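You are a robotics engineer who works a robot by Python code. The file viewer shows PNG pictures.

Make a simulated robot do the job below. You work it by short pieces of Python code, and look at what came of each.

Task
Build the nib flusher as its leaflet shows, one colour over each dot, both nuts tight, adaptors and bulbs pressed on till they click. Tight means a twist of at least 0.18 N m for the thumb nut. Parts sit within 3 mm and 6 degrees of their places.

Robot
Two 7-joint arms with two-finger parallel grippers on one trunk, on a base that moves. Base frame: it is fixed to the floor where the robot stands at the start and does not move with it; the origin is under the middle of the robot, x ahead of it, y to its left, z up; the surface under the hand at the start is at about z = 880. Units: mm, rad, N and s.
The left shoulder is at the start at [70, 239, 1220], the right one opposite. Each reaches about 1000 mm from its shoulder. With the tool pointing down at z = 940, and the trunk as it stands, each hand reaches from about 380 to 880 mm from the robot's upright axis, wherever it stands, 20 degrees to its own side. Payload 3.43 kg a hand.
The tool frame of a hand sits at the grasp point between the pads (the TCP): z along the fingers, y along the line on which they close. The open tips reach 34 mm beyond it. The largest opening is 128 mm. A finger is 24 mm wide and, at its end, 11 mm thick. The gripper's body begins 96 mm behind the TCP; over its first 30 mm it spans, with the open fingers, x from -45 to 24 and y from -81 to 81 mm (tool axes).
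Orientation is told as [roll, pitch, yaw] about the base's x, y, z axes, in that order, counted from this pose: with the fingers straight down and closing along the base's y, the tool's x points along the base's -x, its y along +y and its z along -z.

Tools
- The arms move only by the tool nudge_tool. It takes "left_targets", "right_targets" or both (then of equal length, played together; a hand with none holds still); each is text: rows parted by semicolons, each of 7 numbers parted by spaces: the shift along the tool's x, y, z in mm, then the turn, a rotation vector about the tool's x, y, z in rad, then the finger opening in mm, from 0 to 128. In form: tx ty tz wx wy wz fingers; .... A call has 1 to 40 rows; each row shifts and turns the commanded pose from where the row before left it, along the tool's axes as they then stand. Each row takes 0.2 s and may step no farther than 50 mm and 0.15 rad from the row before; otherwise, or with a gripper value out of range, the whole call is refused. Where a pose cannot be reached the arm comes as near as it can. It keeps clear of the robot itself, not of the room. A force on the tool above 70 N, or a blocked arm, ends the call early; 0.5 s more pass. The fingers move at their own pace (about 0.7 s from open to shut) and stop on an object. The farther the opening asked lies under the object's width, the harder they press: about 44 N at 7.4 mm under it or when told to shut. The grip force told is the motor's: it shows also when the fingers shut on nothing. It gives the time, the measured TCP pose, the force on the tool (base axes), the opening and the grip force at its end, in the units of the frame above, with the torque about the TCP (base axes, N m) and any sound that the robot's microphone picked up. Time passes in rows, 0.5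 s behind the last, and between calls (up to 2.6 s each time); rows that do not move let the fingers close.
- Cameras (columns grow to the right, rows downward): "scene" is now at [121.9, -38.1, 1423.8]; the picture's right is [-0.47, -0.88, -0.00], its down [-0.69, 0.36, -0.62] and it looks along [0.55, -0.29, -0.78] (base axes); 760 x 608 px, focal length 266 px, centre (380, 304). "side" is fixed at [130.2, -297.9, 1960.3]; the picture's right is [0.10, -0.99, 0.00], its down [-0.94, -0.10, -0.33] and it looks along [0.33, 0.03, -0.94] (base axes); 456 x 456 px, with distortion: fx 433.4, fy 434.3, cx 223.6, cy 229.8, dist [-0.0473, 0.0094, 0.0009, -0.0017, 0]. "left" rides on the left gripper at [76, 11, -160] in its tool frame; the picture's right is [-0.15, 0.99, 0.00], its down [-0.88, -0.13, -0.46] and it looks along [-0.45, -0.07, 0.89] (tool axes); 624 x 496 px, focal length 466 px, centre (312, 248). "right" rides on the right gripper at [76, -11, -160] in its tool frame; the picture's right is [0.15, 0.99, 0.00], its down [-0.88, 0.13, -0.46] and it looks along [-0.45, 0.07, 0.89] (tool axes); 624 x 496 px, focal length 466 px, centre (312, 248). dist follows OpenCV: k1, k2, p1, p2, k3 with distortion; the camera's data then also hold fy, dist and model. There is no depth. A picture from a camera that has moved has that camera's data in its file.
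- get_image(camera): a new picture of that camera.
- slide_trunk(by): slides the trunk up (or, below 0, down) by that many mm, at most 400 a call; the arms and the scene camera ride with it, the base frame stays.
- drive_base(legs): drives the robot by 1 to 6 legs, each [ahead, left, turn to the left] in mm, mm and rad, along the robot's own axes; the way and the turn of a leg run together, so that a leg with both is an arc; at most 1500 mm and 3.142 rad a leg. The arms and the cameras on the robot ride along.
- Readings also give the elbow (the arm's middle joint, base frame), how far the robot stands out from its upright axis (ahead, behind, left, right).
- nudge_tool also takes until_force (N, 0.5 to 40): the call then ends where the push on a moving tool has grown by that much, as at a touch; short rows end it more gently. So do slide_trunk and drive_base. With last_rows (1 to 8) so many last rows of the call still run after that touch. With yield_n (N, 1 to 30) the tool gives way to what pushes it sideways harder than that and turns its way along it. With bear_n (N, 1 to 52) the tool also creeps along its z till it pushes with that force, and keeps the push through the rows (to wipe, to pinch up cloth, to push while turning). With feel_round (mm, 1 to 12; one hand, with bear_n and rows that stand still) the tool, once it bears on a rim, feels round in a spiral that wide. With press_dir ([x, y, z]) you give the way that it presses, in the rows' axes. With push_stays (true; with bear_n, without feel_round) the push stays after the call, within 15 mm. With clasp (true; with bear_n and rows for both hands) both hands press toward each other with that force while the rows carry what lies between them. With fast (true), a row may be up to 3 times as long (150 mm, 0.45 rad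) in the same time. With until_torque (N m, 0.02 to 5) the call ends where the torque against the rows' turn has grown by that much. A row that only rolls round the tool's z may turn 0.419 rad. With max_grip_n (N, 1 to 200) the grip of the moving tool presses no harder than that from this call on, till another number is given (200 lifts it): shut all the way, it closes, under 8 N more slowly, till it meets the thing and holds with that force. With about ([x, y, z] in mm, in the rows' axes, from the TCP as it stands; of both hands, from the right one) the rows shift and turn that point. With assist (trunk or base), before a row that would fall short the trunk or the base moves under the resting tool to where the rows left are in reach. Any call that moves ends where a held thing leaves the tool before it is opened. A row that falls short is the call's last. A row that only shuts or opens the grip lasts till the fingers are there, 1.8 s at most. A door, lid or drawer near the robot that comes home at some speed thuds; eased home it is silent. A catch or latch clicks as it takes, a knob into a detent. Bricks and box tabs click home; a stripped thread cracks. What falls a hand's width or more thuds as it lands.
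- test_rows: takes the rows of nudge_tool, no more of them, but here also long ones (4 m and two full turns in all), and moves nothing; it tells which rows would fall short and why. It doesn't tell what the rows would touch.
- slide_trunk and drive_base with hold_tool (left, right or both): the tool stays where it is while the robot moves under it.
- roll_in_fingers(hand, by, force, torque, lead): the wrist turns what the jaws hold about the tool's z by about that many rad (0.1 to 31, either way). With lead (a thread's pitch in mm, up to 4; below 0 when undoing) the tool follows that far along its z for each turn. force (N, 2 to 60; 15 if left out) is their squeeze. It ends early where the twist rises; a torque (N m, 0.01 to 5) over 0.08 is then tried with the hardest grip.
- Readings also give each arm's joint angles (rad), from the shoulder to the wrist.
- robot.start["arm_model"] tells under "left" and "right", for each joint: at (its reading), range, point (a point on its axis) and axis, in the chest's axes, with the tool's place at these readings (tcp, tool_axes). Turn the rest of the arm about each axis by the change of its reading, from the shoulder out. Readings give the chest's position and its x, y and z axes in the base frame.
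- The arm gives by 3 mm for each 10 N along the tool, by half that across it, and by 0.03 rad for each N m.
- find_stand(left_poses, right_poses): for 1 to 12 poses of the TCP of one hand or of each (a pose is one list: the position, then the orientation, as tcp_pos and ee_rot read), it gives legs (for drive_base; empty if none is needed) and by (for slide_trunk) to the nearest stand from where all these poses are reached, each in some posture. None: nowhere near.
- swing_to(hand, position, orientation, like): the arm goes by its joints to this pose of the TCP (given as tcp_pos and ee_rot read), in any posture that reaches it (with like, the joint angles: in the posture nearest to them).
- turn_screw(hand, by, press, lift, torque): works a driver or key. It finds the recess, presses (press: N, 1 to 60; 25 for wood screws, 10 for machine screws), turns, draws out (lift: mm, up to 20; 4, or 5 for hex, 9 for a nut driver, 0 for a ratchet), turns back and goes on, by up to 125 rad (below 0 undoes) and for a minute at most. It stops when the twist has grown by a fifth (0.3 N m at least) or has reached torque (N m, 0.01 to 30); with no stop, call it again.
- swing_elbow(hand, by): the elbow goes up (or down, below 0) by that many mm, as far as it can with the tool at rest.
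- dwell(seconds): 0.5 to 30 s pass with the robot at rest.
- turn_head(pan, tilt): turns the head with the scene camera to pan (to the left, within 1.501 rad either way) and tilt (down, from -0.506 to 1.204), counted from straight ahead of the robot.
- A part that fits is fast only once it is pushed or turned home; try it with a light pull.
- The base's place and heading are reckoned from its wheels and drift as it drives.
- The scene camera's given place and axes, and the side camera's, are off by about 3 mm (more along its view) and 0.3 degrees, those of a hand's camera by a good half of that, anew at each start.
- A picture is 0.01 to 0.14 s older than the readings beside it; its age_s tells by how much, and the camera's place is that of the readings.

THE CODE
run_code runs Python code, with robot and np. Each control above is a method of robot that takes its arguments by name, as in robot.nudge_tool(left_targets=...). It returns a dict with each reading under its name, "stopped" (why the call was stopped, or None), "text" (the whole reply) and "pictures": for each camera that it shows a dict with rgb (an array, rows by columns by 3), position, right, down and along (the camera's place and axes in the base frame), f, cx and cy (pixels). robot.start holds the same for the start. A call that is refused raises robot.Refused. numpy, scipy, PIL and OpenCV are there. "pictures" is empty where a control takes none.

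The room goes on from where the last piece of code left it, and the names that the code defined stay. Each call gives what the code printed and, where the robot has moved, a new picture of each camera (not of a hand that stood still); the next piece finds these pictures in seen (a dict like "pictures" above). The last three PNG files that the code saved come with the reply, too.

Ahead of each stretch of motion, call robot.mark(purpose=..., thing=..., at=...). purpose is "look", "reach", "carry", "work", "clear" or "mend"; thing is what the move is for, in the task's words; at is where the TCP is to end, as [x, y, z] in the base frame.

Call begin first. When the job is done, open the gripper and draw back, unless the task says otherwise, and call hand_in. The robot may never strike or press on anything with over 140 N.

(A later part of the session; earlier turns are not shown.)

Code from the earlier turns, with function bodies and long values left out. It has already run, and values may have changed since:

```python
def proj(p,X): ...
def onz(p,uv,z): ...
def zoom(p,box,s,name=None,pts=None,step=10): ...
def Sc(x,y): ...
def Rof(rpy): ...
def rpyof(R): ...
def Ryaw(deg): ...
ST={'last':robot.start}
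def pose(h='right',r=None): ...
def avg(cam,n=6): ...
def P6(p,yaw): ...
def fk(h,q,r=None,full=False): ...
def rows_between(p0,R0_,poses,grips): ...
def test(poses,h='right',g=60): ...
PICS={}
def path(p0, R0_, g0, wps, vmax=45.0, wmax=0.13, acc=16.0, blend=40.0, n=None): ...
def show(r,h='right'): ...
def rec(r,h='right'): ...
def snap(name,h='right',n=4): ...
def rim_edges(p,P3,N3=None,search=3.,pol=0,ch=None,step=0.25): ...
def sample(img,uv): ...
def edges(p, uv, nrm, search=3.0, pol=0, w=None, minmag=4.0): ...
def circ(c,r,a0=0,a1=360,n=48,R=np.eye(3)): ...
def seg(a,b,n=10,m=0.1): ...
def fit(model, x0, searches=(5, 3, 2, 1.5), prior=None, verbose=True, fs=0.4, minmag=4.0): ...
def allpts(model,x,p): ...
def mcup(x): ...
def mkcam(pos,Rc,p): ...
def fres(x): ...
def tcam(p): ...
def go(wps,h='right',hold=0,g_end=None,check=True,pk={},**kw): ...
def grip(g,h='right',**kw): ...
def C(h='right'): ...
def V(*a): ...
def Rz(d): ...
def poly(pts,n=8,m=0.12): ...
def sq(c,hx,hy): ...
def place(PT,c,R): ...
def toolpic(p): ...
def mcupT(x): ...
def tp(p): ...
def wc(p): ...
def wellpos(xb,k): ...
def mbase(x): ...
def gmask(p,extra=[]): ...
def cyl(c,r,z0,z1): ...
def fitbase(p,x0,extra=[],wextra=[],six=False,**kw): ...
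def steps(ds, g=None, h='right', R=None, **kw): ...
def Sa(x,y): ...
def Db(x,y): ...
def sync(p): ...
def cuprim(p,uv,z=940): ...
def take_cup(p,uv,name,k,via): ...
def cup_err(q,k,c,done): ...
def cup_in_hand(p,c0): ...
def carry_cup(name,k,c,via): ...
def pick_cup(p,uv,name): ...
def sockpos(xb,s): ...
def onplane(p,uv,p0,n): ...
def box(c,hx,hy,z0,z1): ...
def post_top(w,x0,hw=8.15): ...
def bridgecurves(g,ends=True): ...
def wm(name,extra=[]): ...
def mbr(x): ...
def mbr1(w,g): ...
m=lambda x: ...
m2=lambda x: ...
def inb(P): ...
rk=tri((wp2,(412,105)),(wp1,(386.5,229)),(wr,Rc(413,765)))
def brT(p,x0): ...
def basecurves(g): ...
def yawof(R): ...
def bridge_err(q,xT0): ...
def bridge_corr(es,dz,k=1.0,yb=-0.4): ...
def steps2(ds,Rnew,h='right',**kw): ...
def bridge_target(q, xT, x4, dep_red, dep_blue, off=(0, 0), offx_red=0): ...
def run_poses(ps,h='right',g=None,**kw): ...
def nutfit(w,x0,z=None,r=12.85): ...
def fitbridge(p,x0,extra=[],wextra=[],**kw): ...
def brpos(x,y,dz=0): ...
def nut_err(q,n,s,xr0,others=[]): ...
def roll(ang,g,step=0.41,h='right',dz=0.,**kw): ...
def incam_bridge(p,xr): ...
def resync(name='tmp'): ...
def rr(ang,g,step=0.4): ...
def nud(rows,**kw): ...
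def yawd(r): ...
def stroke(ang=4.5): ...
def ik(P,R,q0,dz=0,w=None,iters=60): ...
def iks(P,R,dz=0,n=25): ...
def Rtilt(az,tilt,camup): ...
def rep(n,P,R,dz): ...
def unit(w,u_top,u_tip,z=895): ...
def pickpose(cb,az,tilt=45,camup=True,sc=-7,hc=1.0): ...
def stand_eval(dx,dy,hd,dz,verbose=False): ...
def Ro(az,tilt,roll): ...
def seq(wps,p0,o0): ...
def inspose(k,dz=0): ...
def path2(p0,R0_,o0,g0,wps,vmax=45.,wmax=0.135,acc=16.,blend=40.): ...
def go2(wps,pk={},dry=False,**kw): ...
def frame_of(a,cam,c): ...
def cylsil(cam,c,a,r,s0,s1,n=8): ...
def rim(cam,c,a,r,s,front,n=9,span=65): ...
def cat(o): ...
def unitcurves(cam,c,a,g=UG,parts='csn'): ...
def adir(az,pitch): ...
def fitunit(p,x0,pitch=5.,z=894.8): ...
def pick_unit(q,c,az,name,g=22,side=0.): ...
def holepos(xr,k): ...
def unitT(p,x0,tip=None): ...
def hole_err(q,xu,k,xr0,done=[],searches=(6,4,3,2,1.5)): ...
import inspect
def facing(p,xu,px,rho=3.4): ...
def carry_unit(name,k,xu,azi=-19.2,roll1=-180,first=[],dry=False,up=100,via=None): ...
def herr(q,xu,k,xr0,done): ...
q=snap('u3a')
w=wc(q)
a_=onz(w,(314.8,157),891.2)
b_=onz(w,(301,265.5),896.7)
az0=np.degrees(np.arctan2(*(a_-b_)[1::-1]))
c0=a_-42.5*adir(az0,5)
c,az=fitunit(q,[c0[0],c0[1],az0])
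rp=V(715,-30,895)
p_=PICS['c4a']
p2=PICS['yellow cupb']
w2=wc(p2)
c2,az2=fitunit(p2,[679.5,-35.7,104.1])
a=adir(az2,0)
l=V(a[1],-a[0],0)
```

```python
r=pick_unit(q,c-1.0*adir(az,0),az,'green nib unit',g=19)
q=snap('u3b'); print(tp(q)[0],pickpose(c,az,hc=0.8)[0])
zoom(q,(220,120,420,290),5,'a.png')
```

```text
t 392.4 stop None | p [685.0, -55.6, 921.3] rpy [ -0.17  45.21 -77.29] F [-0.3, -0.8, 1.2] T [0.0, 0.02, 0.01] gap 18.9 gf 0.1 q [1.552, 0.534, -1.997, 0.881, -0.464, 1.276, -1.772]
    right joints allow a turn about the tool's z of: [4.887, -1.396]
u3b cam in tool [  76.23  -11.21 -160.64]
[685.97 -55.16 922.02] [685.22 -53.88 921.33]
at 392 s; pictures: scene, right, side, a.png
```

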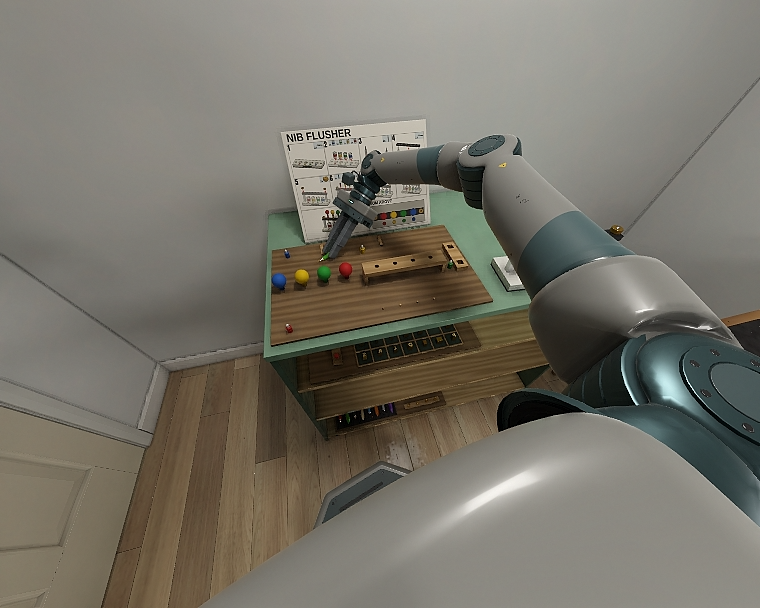

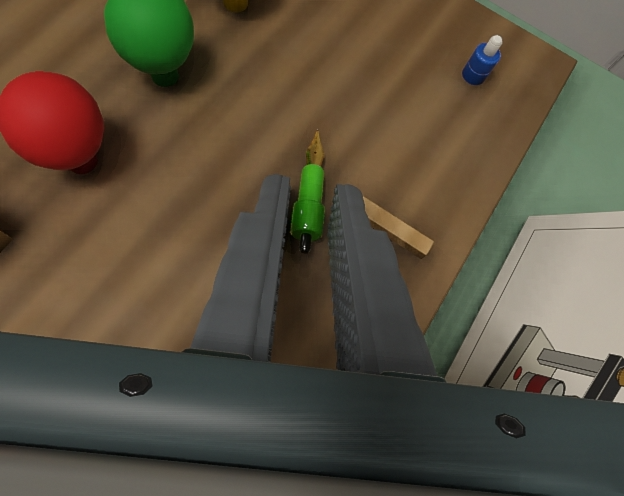

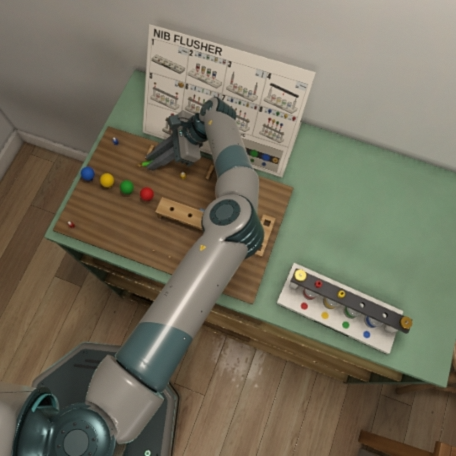

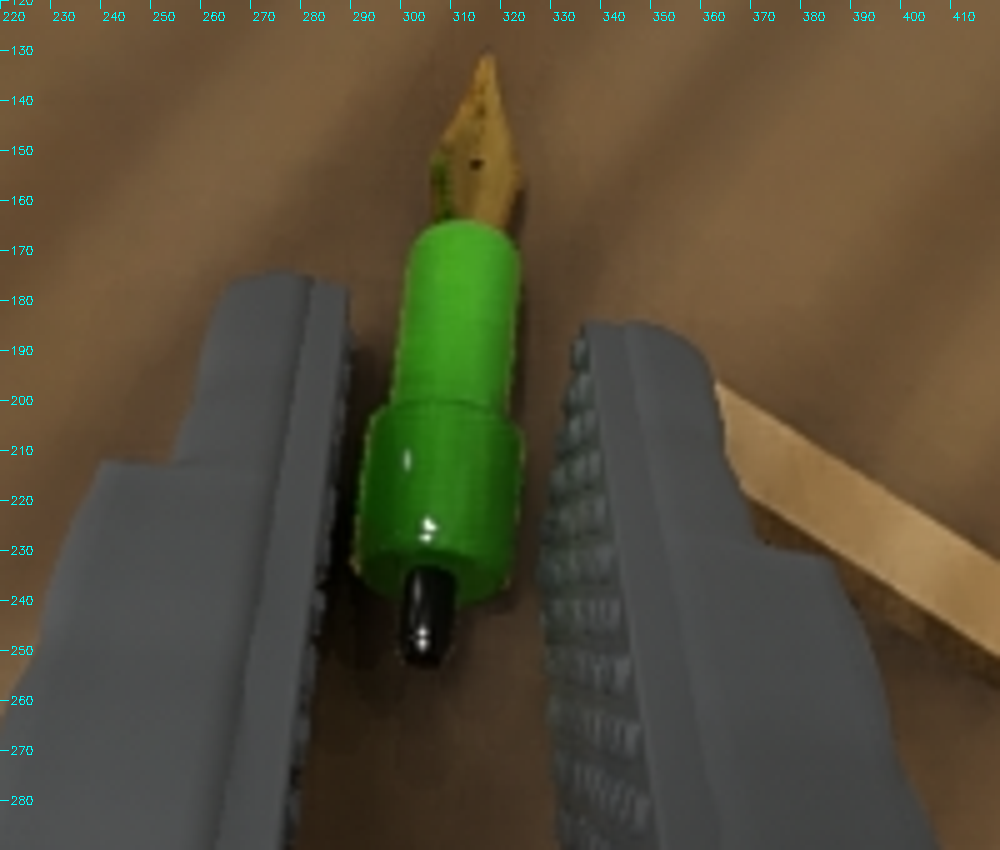

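```python
r=grip(0,max_grip_n=28)
q=snap('u3c'); xu,au=unitT(q,[-2.8,0,35.2,40,0]); t,Rt=tp(q); print('axis z',(t+Rt@xu[:3])[2])
zoom(toolpic(q),(270,120,350,260),8,'a.png',ST['upts'],step=5)
```

```text
t 392.9 stop None | p [685.0, -55.5, 921.3] rpy [ -0.06  45.21 -77.29] F [0.0, 0.2, 2.9] T [0.04, -0.02, 0.0] gap 12.4 gf 24.6 q [1.55, 0.534, -1.997, 0.88, -0.464, 1.276, -1.772]
    right joints allow a turn about the tool's z of: [4.887, -1.396]
u3c cam in tool [  76.17  -10.99 -160.58]
unit in tool (np.int64(39), array([-2.08, -0.12, 35.49, 39.99,  0.08]))
axis z 895.4834744765341
at 393 s; pictures: scene, right, side, a.png
```

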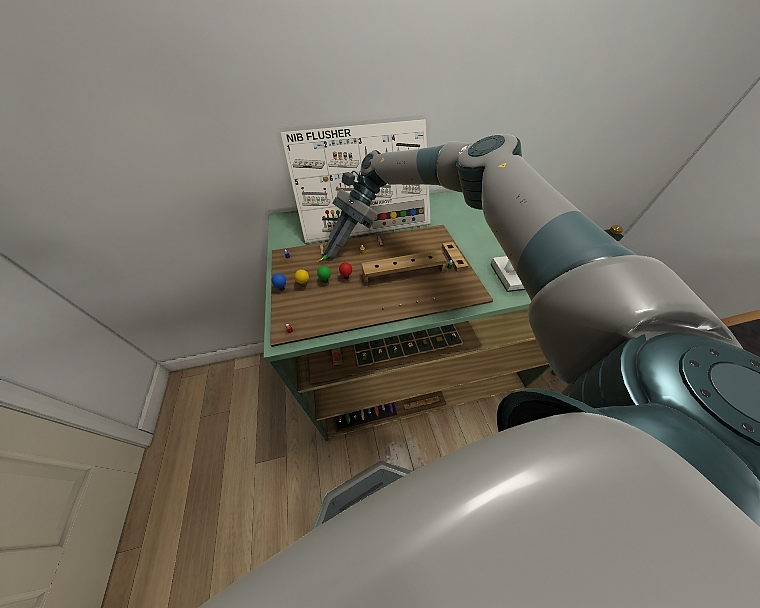

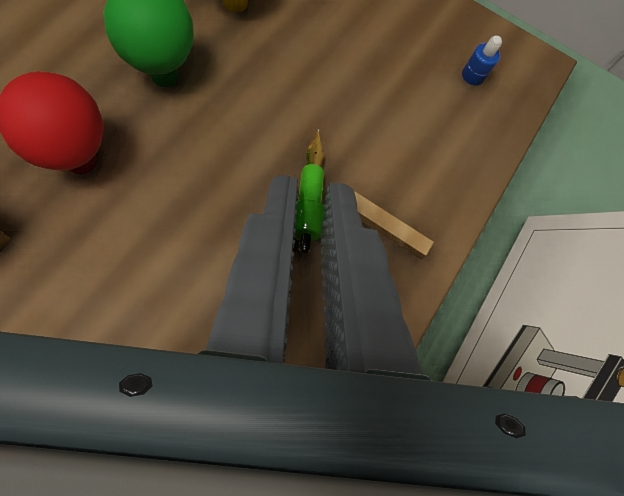

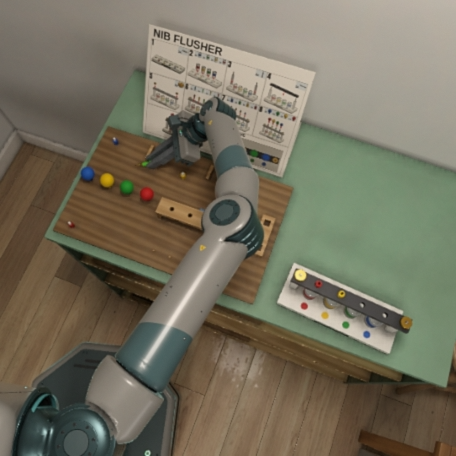

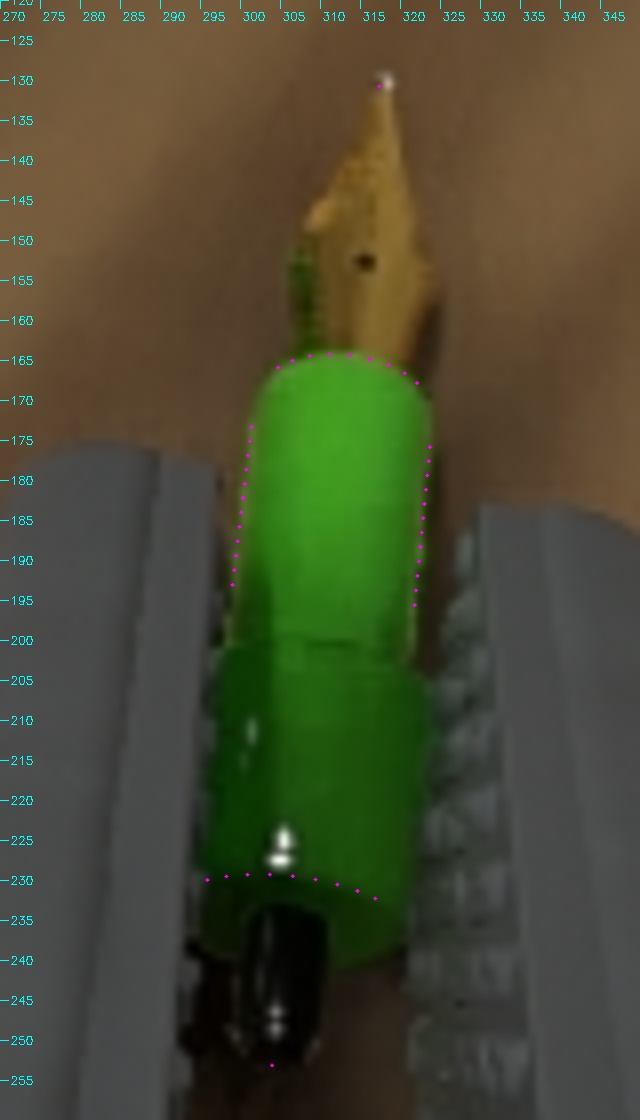

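```python
print(facing(q,xu,(315.6,152.7)))
xu=np.array([-2.2,-0.1,35.8,40,0.1]); sync(q); ST['o']=(az,45,0); XBR=np.array([335.5,-560.4,1001.4,-19.22])
o1=(-19.2,40,-180); mid=tuple((V(*ST['o'])+V(*o1))/2)
q=carry_unit('green nib unit',2,xu,azi=-19.2,via=[(V(540,-320,1095),mid,0)])
e,xr=herr(q,xu,2,XBR,[0,1])
zoom(ST['fitpts'][0],(150,60,520,380),3,'a.png',ST['fitpts'][1])
```

```text
(np.float64(27.473374504612337), np.float64(-1.527310360633235), array([-0.,  1., -0.]))
23 rows; every row is in reach
t 398.7 stop None | p [301.5, -573.9, 1082.6] rpy [  0.   -39.88 -19.19] F [-0.2, -0.1, 0.3] T [0.01, 0.0, -0.01] gap 12.4 gf 24.3 q [2.183, 2.119, -1.7, 2.063, -1.847, 1.393, -2.896]
    right joints allow a turn about the tool's z of: [6.109, -0.175]
green nib unit_h cam in tool [  76.35  -11.79 -157.87]
unit in tool (np.int64(29), array([-2.23, -0.3 , 35.81, 39.87, -0.38]))
fit [ 336.8  -560.59 1000.57  -19.24] n 61 mad 0.091 sd [0.13 0.1  0.13 0.01]
hole - section end [  2.45  -2.94 -33.59] in bridge axes [  3.28  -1.97 -33.59] axis lean deg [-0.   -0.48]
e fixed depth [  2.45  -3.09 -33.6 ]
at 399 s; pictures: scene, right, side, a.png
```

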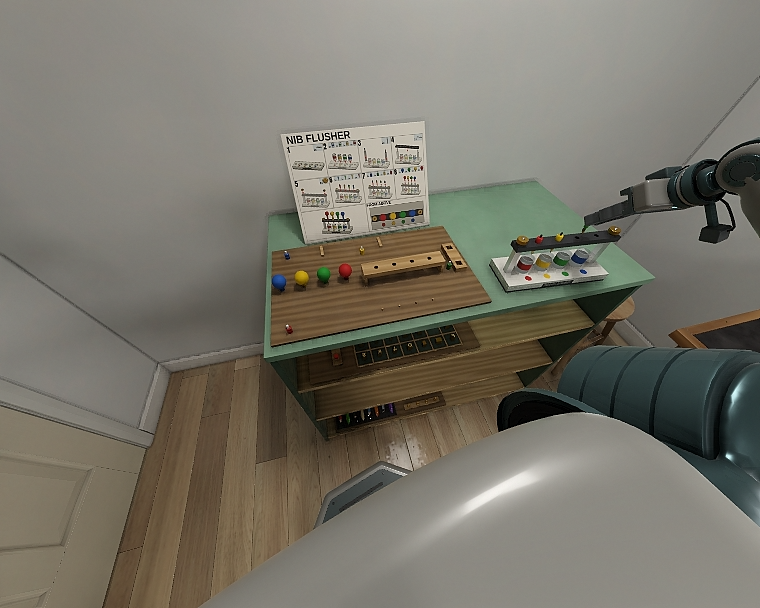

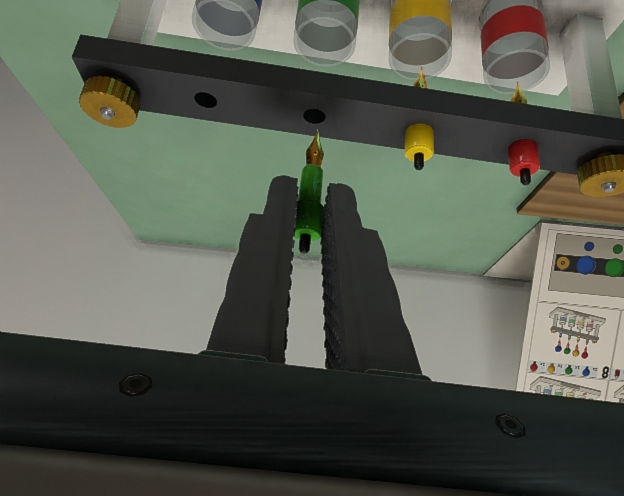

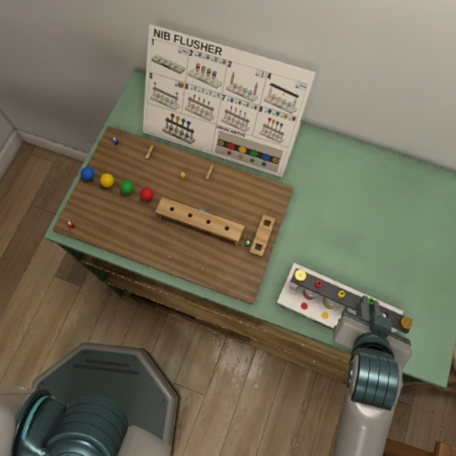

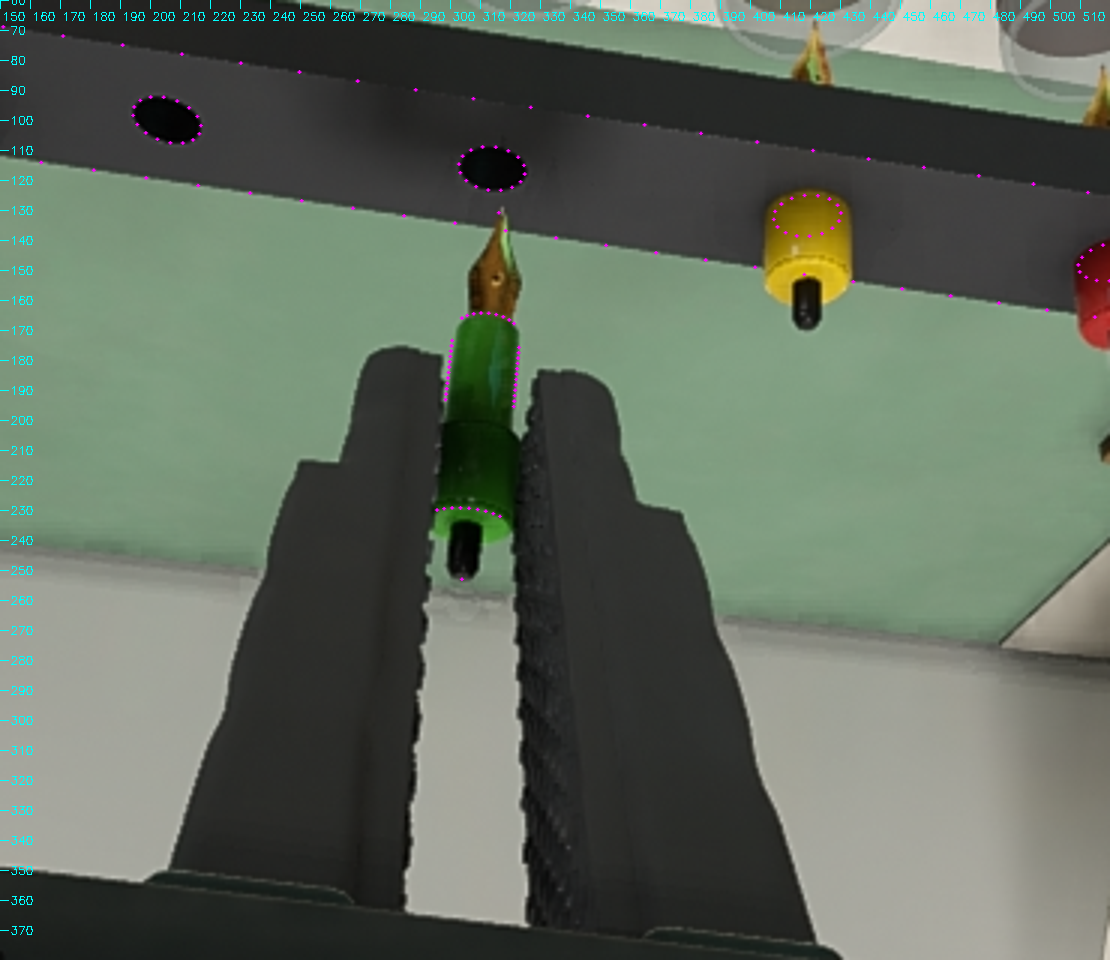

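```python
d=0.85*e[:2]
r=steps([(d[0]*0.6,d[1]*0.6,-2),(d[0]*0.4,d[1]*0.4,-3),(0,0,-4),(0,0,-4),(0,0,-4),(0,0,-4),(0,0,-4),(0,0,-2)],until_force=3)
q=snap('u3e'); e,xr=herr(q,xu,2,xr,[0,1])
zoom(ST['fitpts'][0],(240,120,400,260),6,'a.png',ST['fitpts'][1])
```

```text
t 400.7 stop None | p [303.6, -577.5, 1052.6] rpy [  0.   -39.88 -19.19] F [-0.7, -0.4, -0.2] T [0.0, -0.02, 0.0] gap 12.4 gf 24.4 q [2.168, 2.136, -1.752, 2.054, -1.871, 1.326, -2.904]
    right joints allow a turn about the tool's z of: [6.109, -0.175]
u3e cam in tool [  74.77  -11.31 -159.03]
unit in tool (np.int64(38), array([-2.18, -0.1 , 35.82, 39.31, -0.5 ]))
fit [ 337.18 -559.84 1000.25  -19.13] n 56 mad 0.132 sd [0.18 0.14 0.15 0.02]
hole - section end [-0.27  0.71 -6.01] in bridge axes [-0.48  0.58 -6.01] axis lean deg [ 0.64 -0.62]
e fixed depth [-0.09  0.46 -6.02]
at 401 s; pictures: scene, right, side, a.png
```

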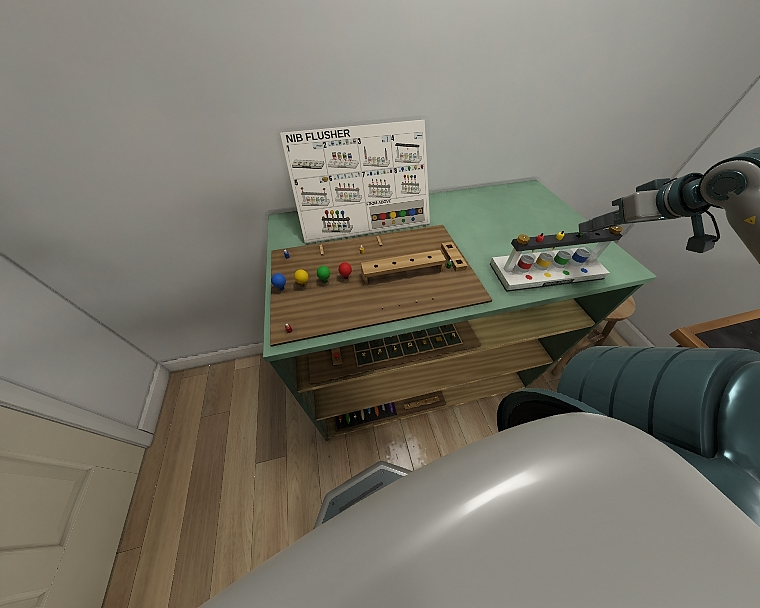

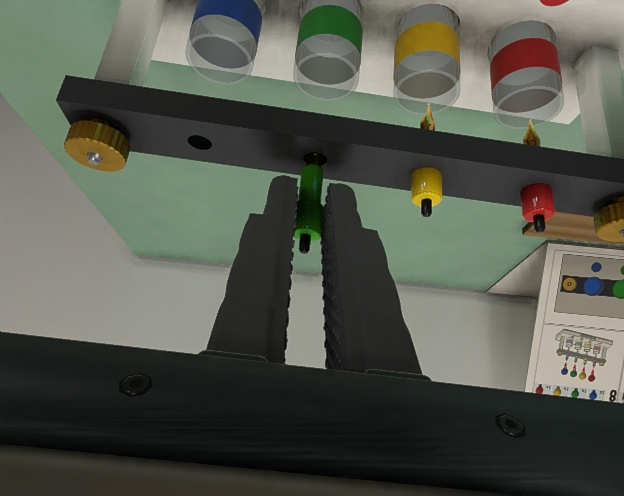

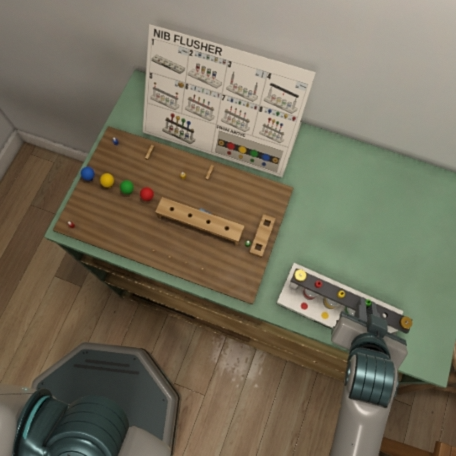

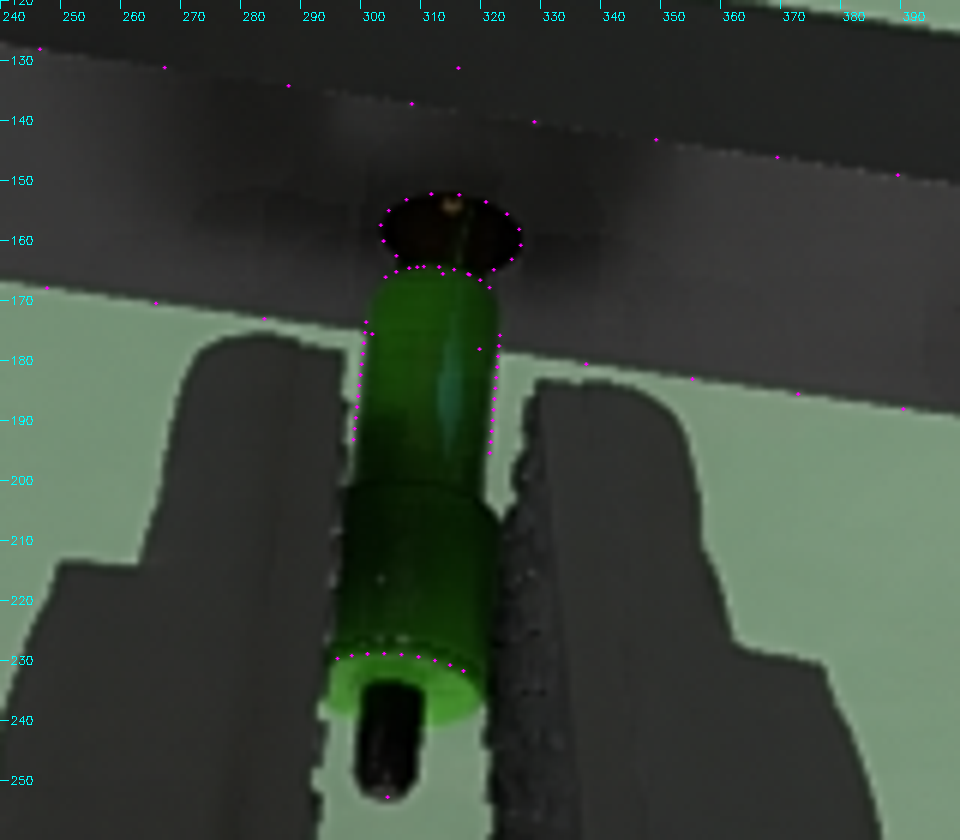

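```python
r=steps([(-0.1,0.4,-2),(0,0,-3),(0,0,-2.5),(0,0,-2.5),(0,0,-3),(0,0,-2.5)],until_force=4)
if not r['stopped']:
    robot.mark(purpose='clear',thing='green nib unit',at=(C()+V(0,0,60)).tolist())
    r=grip(22)
q=snap('u3h'); 
zoom(q,(240,90,400,260),6,'a.png')
```

```text
t 402.2 stop stopped in row 5 (right hand): the force on the tool changed by as much as was asked; the commanded pose now lies on the row's line, as far along as the tool got | p [302.8, -579.2, 1047.7] rpy [  0.06 -39.88 -19.19] F [0.6, 0.0, 0.3] T [0.02, -0.02, -0.04] gap 12.4 gf 23.6 q [2.155, 2.143, -1.763, 2.056, -1.874, 1.306, -2.904]
    right joints allow a turn about the tool's z of: [6.109, -0.175] | stopped in row 5 (right hand): the force on the tool changed by as much as was asked; the commanded pose now lies on the row's line, as far along as the tool got
u3h cam in tool [  75.08  -10.32 -160.6 ]
at 402 s; pictures: scene, right, side, a.png
```

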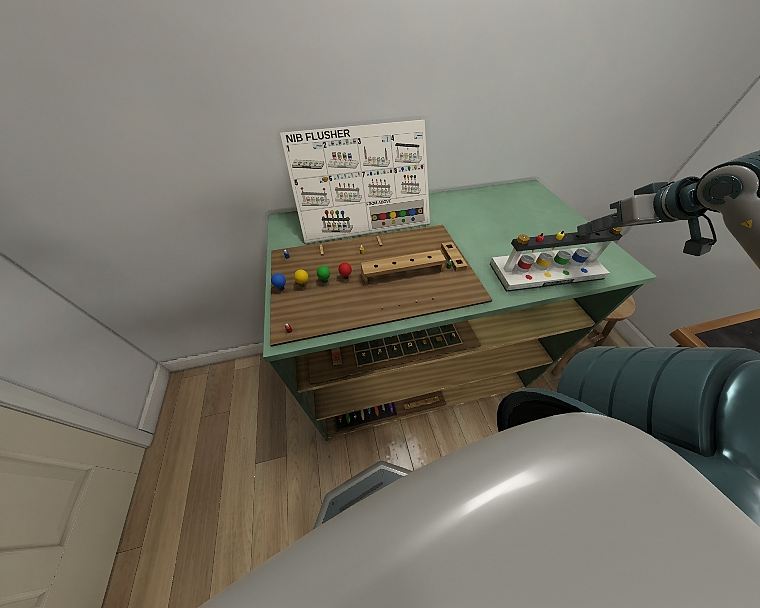

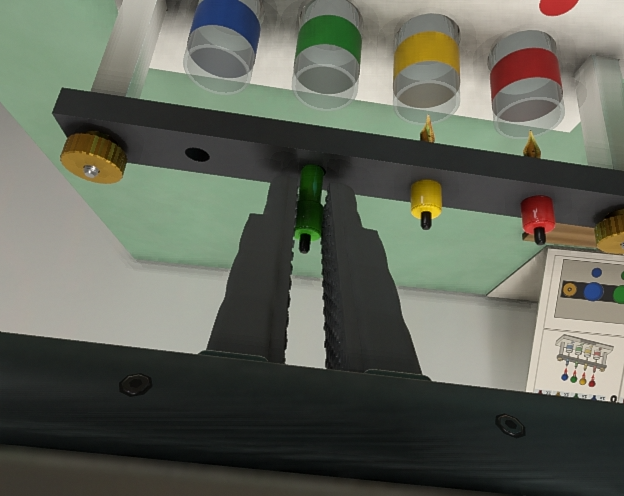

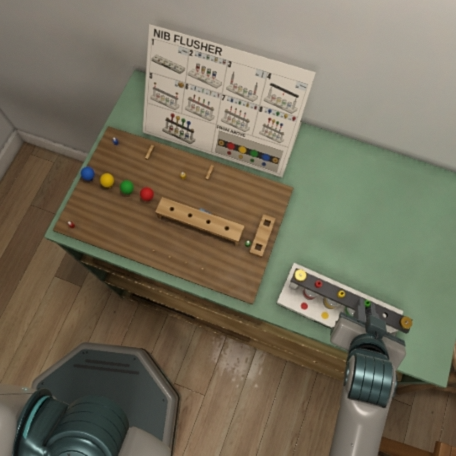

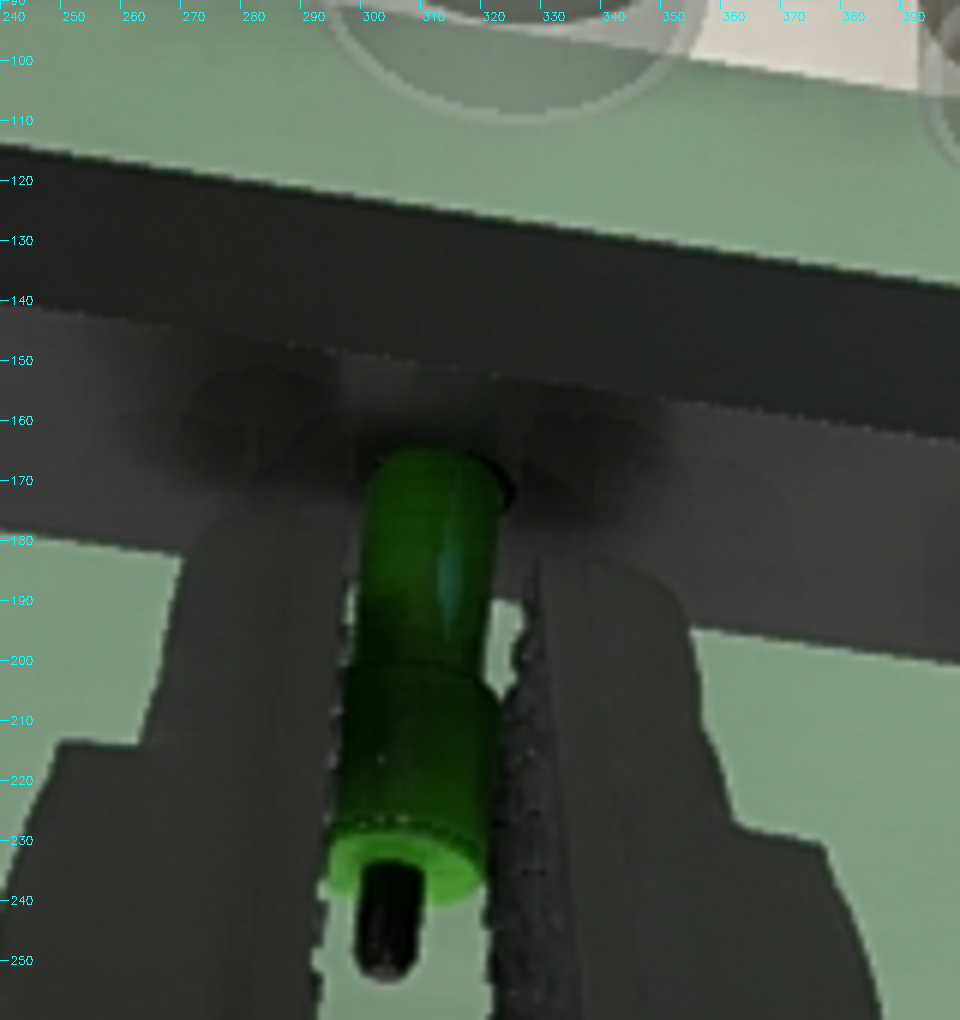

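```python
e,xr=herr(q,xu,2,xr,[0,1]); print(e@Rz(-19.2))
zoom(ST['fitpts'][0],(285,145,340,195),16,'a.png',ST['fitpts'][1],step=5)
zoom(q,(285,145,340,195),16,'b.png',step=5)
```

```text
unit in tool (np.int64(36), array([-2.28, -0.12, 35.78, 38.82, -0.42]))
fit [ 336.03 -560.79 1002.27  -19.09] n 55 mad 0.113 sd [0.15 0.12 0.11 0.02]
hole - section end [0.28 0.41 0.06] in bridge axes [0.13 0.48 0.06] axis lean deg [ 1.05 -0.58]
e fixed depth [0.63 0.13 0.06]
[0.55 0.33 0.06]
at 402 s; pictures: a.png, b.png
```

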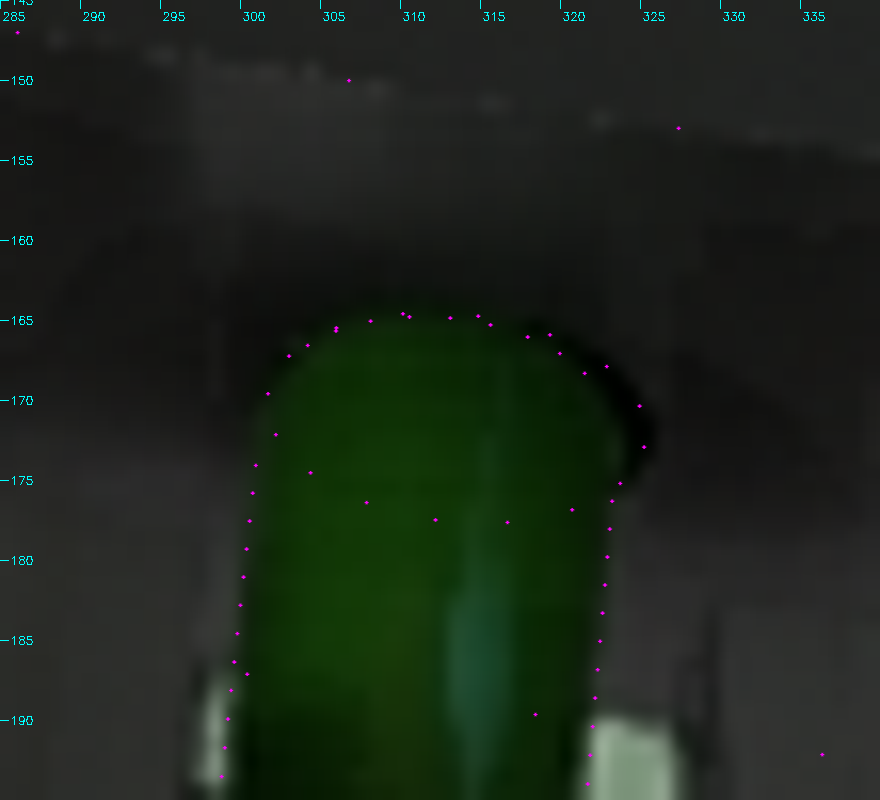

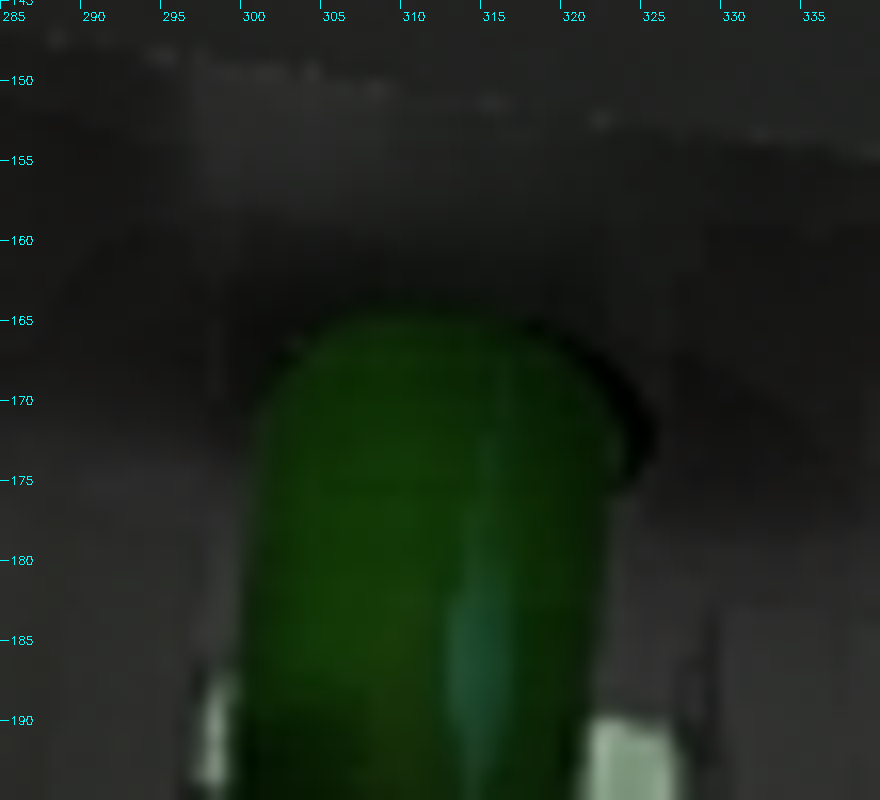

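```python
r=steps([(0.8,0.8,0.3),(0,0,0),(0,0,-1.5),(0,0,-2),(0,0,-2),(0,0,-2.2),(0,0,-2.2)],until_force=4)
q=snap('u3h'); e,xr=herr(q,xu,2,xr,[0,1])
zoom(q,(240,90,400,260),6,'a.png')
```

```text
t 404.3 stop None | p [304.2, -577.6, 1038.1] rpy [ -0.11 -39.99 -19.25] F [-0.4, -0.9, -0.3] T [-0.03, 0.0, -0.04] gap 12.4 gf 23.7 q [2.149, 2.15, -1.787, 2.059, -1.89, 1.278, -2.899]
    right joints allow a turn about the tool's z of: [6.109, -0.175]
u3h cam in tool [  75.29  -11.3  -159.72]
unit in tool (np.int64(18), array([-3.62,  0.59, 35.19, 39.97, -7.1 ]))
fit [ 335.95 -560.11 1001.99  -19.28] n 54 mad 0.155 sd [0.41 0.28 0.29 0.03]
hole - section end [-1.22  1.71  8.74] in bridge axes [-1.71  1.21  8.74] axis lean deg [-0.01 -7.18]
e fixed depth [-2.02 -0.63  8.9 ]
at 404 s; pictures: scene, right, side, a.png
```

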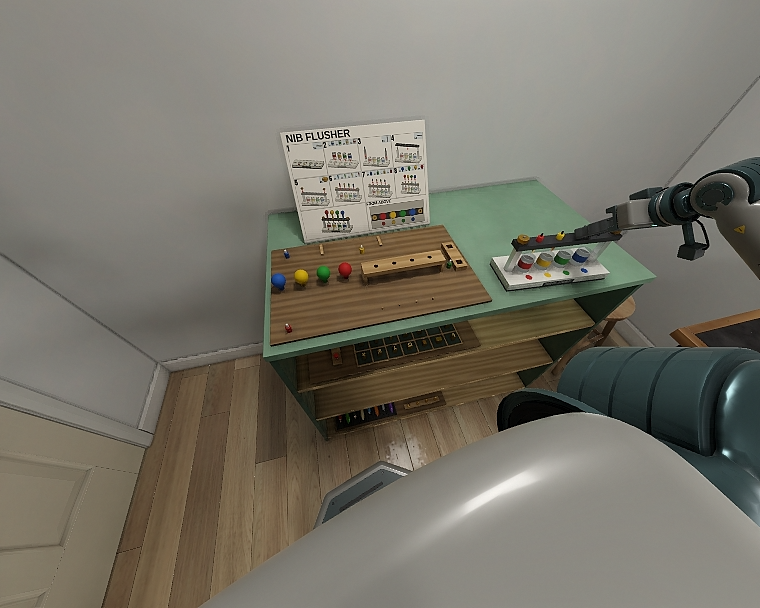

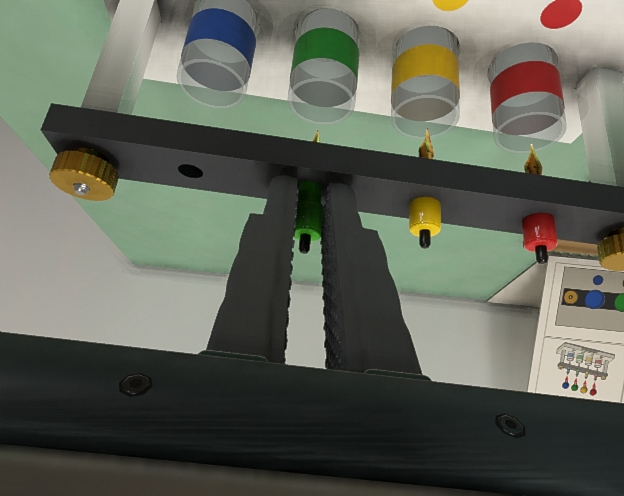

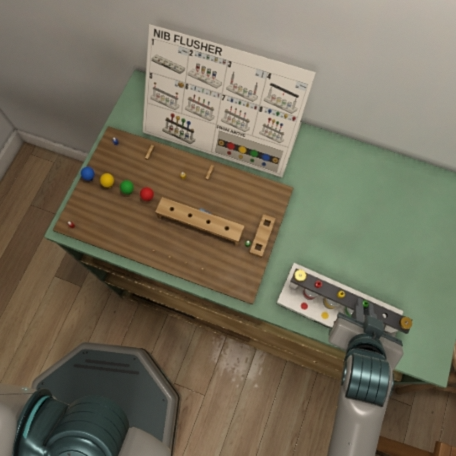

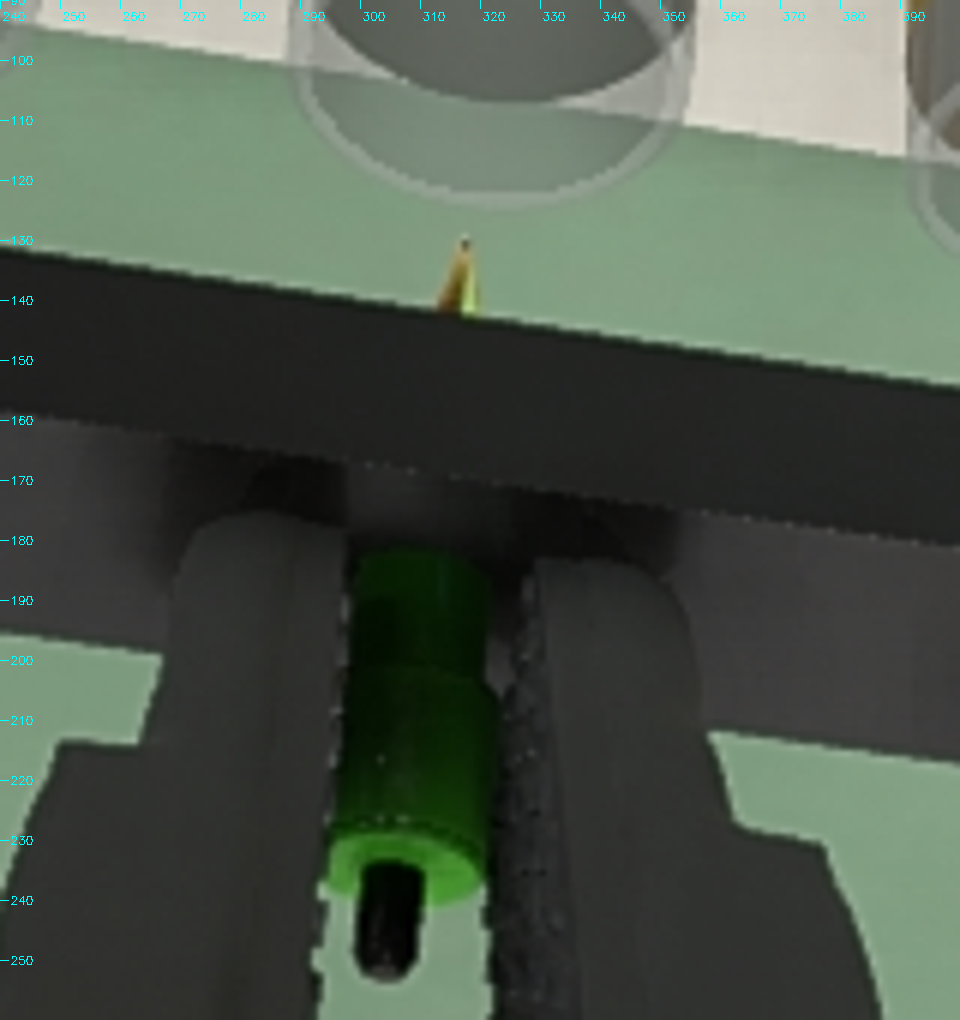

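```python
robot.mark(purpose='clear',thing='green nib unit',at=(C()+V(0,0,60)).tolist())
r=grip(22)
q=snap('u3i'); sync(q)
zoom(q,(240,90,400,260),5,'a.png')
p_=PICS['u3c']; qt=toolpic(p_)
zoom(qt,(190,165,440,380),4,'b.png')
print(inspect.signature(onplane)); print(p_['gap'])
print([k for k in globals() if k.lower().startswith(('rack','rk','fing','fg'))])
```

```text
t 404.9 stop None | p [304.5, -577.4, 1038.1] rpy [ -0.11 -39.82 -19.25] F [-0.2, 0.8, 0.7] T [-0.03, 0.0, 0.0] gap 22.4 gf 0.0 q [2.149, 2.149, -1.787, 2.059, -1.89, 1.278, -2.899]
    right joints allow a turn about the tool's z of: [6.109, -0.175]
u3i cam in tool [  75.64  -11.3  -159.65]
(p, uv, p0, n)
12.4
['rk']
at 405 s; pictures: scene, right, side, a.png, b.png
```

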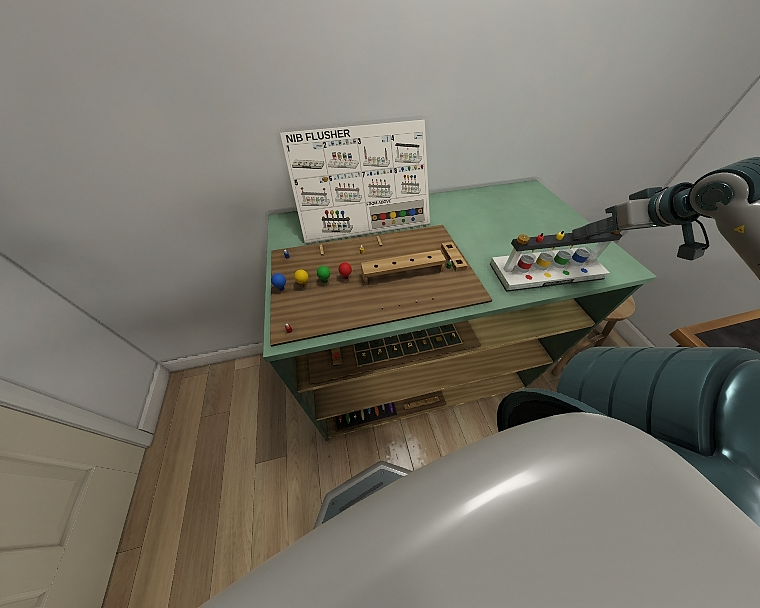

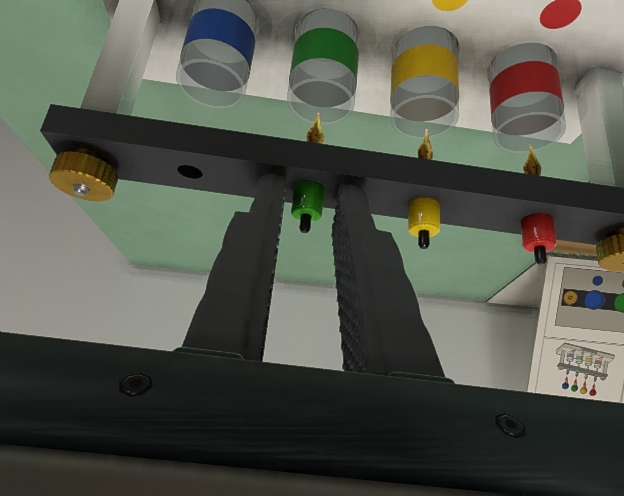

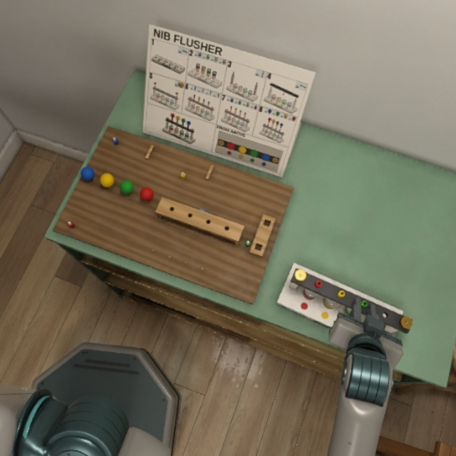

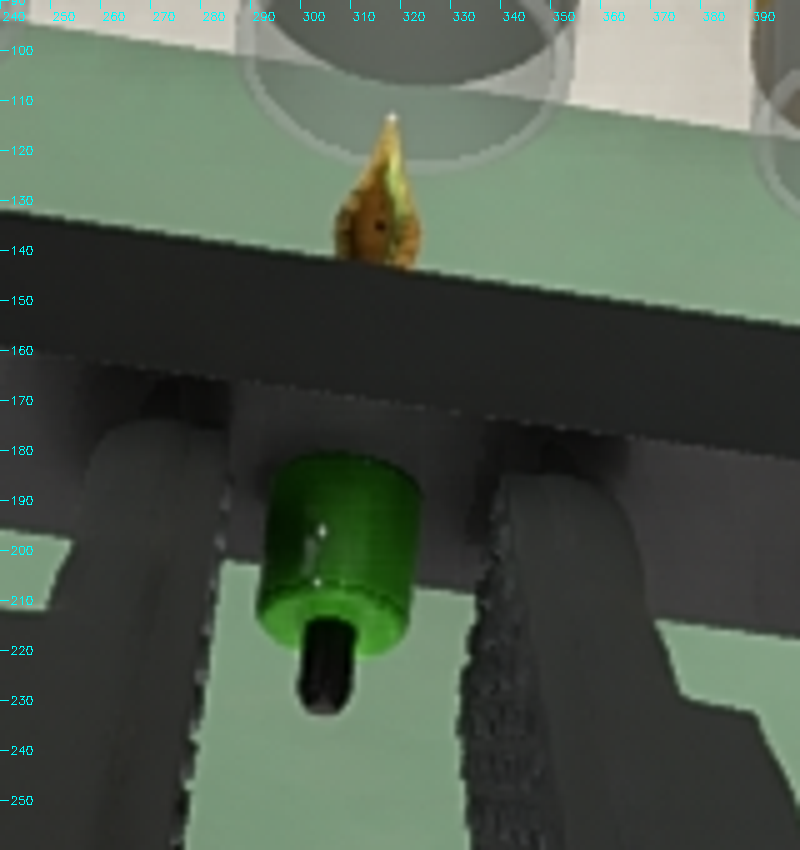

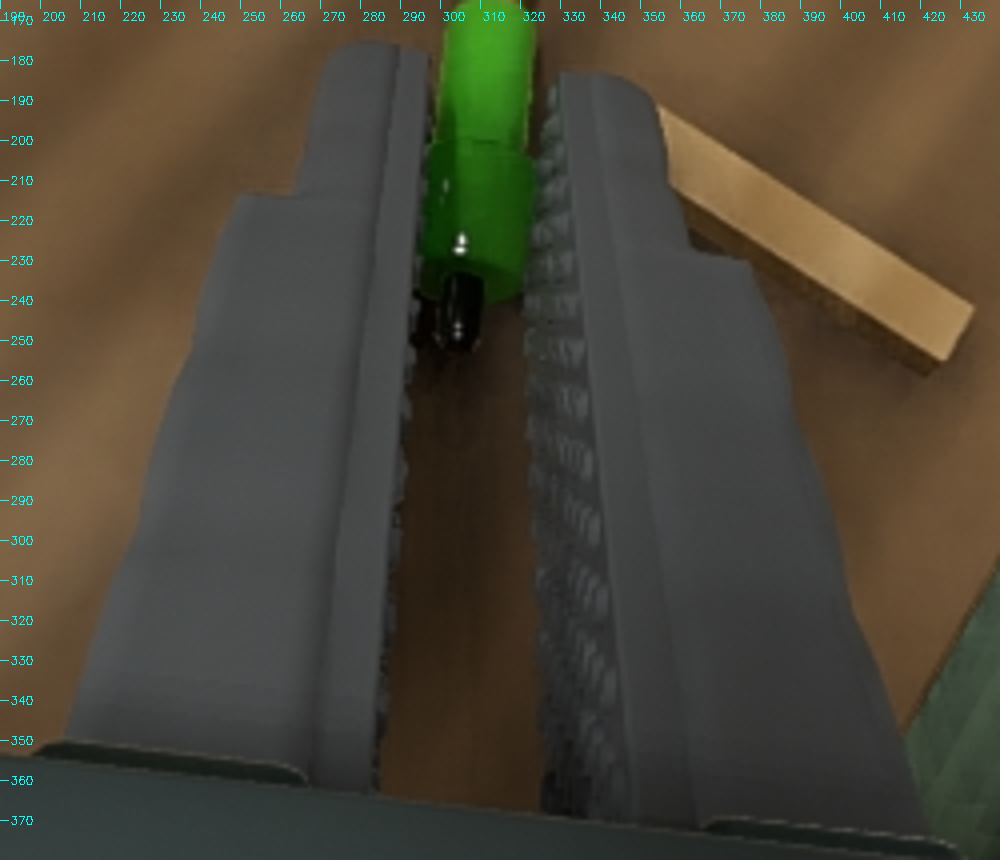

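```python
for px in[(297.3,178.5),(284,175.3),(276,176),(271.5,180),(269,188),(266.5,203),(263.5,213.5),(249.5,213.5),(244.5,224),(238,254),(231,271),(224,301),(218,316),(206.5,349),(329.5,183),(340,183),(349,185.5),(354,191),(357,209),(362,227),(377,230.5),(385,252),(387,266)]:
    print(px,onplane(qt,px,V(11,0,0),V(1,0,0)).round(1))
print(rk)
bp=V(551.8,-197.5,895)
for k_,p_ in PICS.items():
    if 'rgb' in p_ and p_['rgb'].shape[1]==624:
        try: u=proj(wc(p_),np.array([bp]))[0]
        except Exception as ex: continue
        dd=(bp-p_['position'])@p_['along']
        if dd>0 and 10<u[0]<614 and 10<u[1]<340: print(k_,u.round(),round(dd))
```

```text
(297.3, 178.5) [11.  -7.1 35.2]
(284, 175.3) [ 11. -13.  37.]
(276, 176) [ 11.  -16.4  34.6]
(271.5, 180) [ 11.  -17.8  28.6]
(269, 188) [ 11.  -18.1  18.7]
(266.5, 203) [ 11.  -17.7   2.5]
(263.5, 213.5) [ 11.  -17.8  -7.5]
(249.5, 213.5) [ 11.  -22.6  -9.2]
(244.5, 224) [ 11.  -23.1 -18.3]
(238, 254) [ 11.  -22.3 -39.2]
(231, 271) [ 11.  -22.8 -49.2]
(224, 301) [ 11.  -22.3 -63.7]
(218, 316) [ 11.  -22.6 -70. ]
(206.5, 349) [ 11.  -22.9 -81.8]
(329.5, 183) [11.   7.1 35.2]
(340, 183) [11.  11.8 37.1]
(349, 185.5) [11.  15.7 35.5]
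(354, 191) [11.  17.5 29.2]
(357, 209) [11.  17.   8.8]
(362, 227) [11.  17.3 -7.9]
(377, 230.5) [11.  22.6 -9.2]
(385, 252) [ 11.   23.2 -25.4]
(387, 266) [ 11.   22.4 -34.9]
(array([ 511.96, -309.94,  932.93]), [[-0.8, 0.9], [-1.1, -3.2], [0.7, 1.5]])
R0 [480. 279.] 575
c2a [384. 309.] 312
c3a [ 29. 276.] 304
p1a [539. 240.] 330
p1b [563. 268.] 299
p2a [577. 140.] 298
b1a [237. 186.] 230
b1b [222. 205.] 203
n1a [211. 335.] 276
at 405 s; pictures: none, as the robot has not moved
```

```python
zoom(PICS['b1a'],(120,100,360,300),4,'a.png'); zoom(PICS['c2a'],(280,220,500,380),5,'b.png'); zoom(PICS['p1a'],(420,140,624,340),5,'c.png')
```

```text
at 405 s; pictures: a.png, b.png, c.png
```

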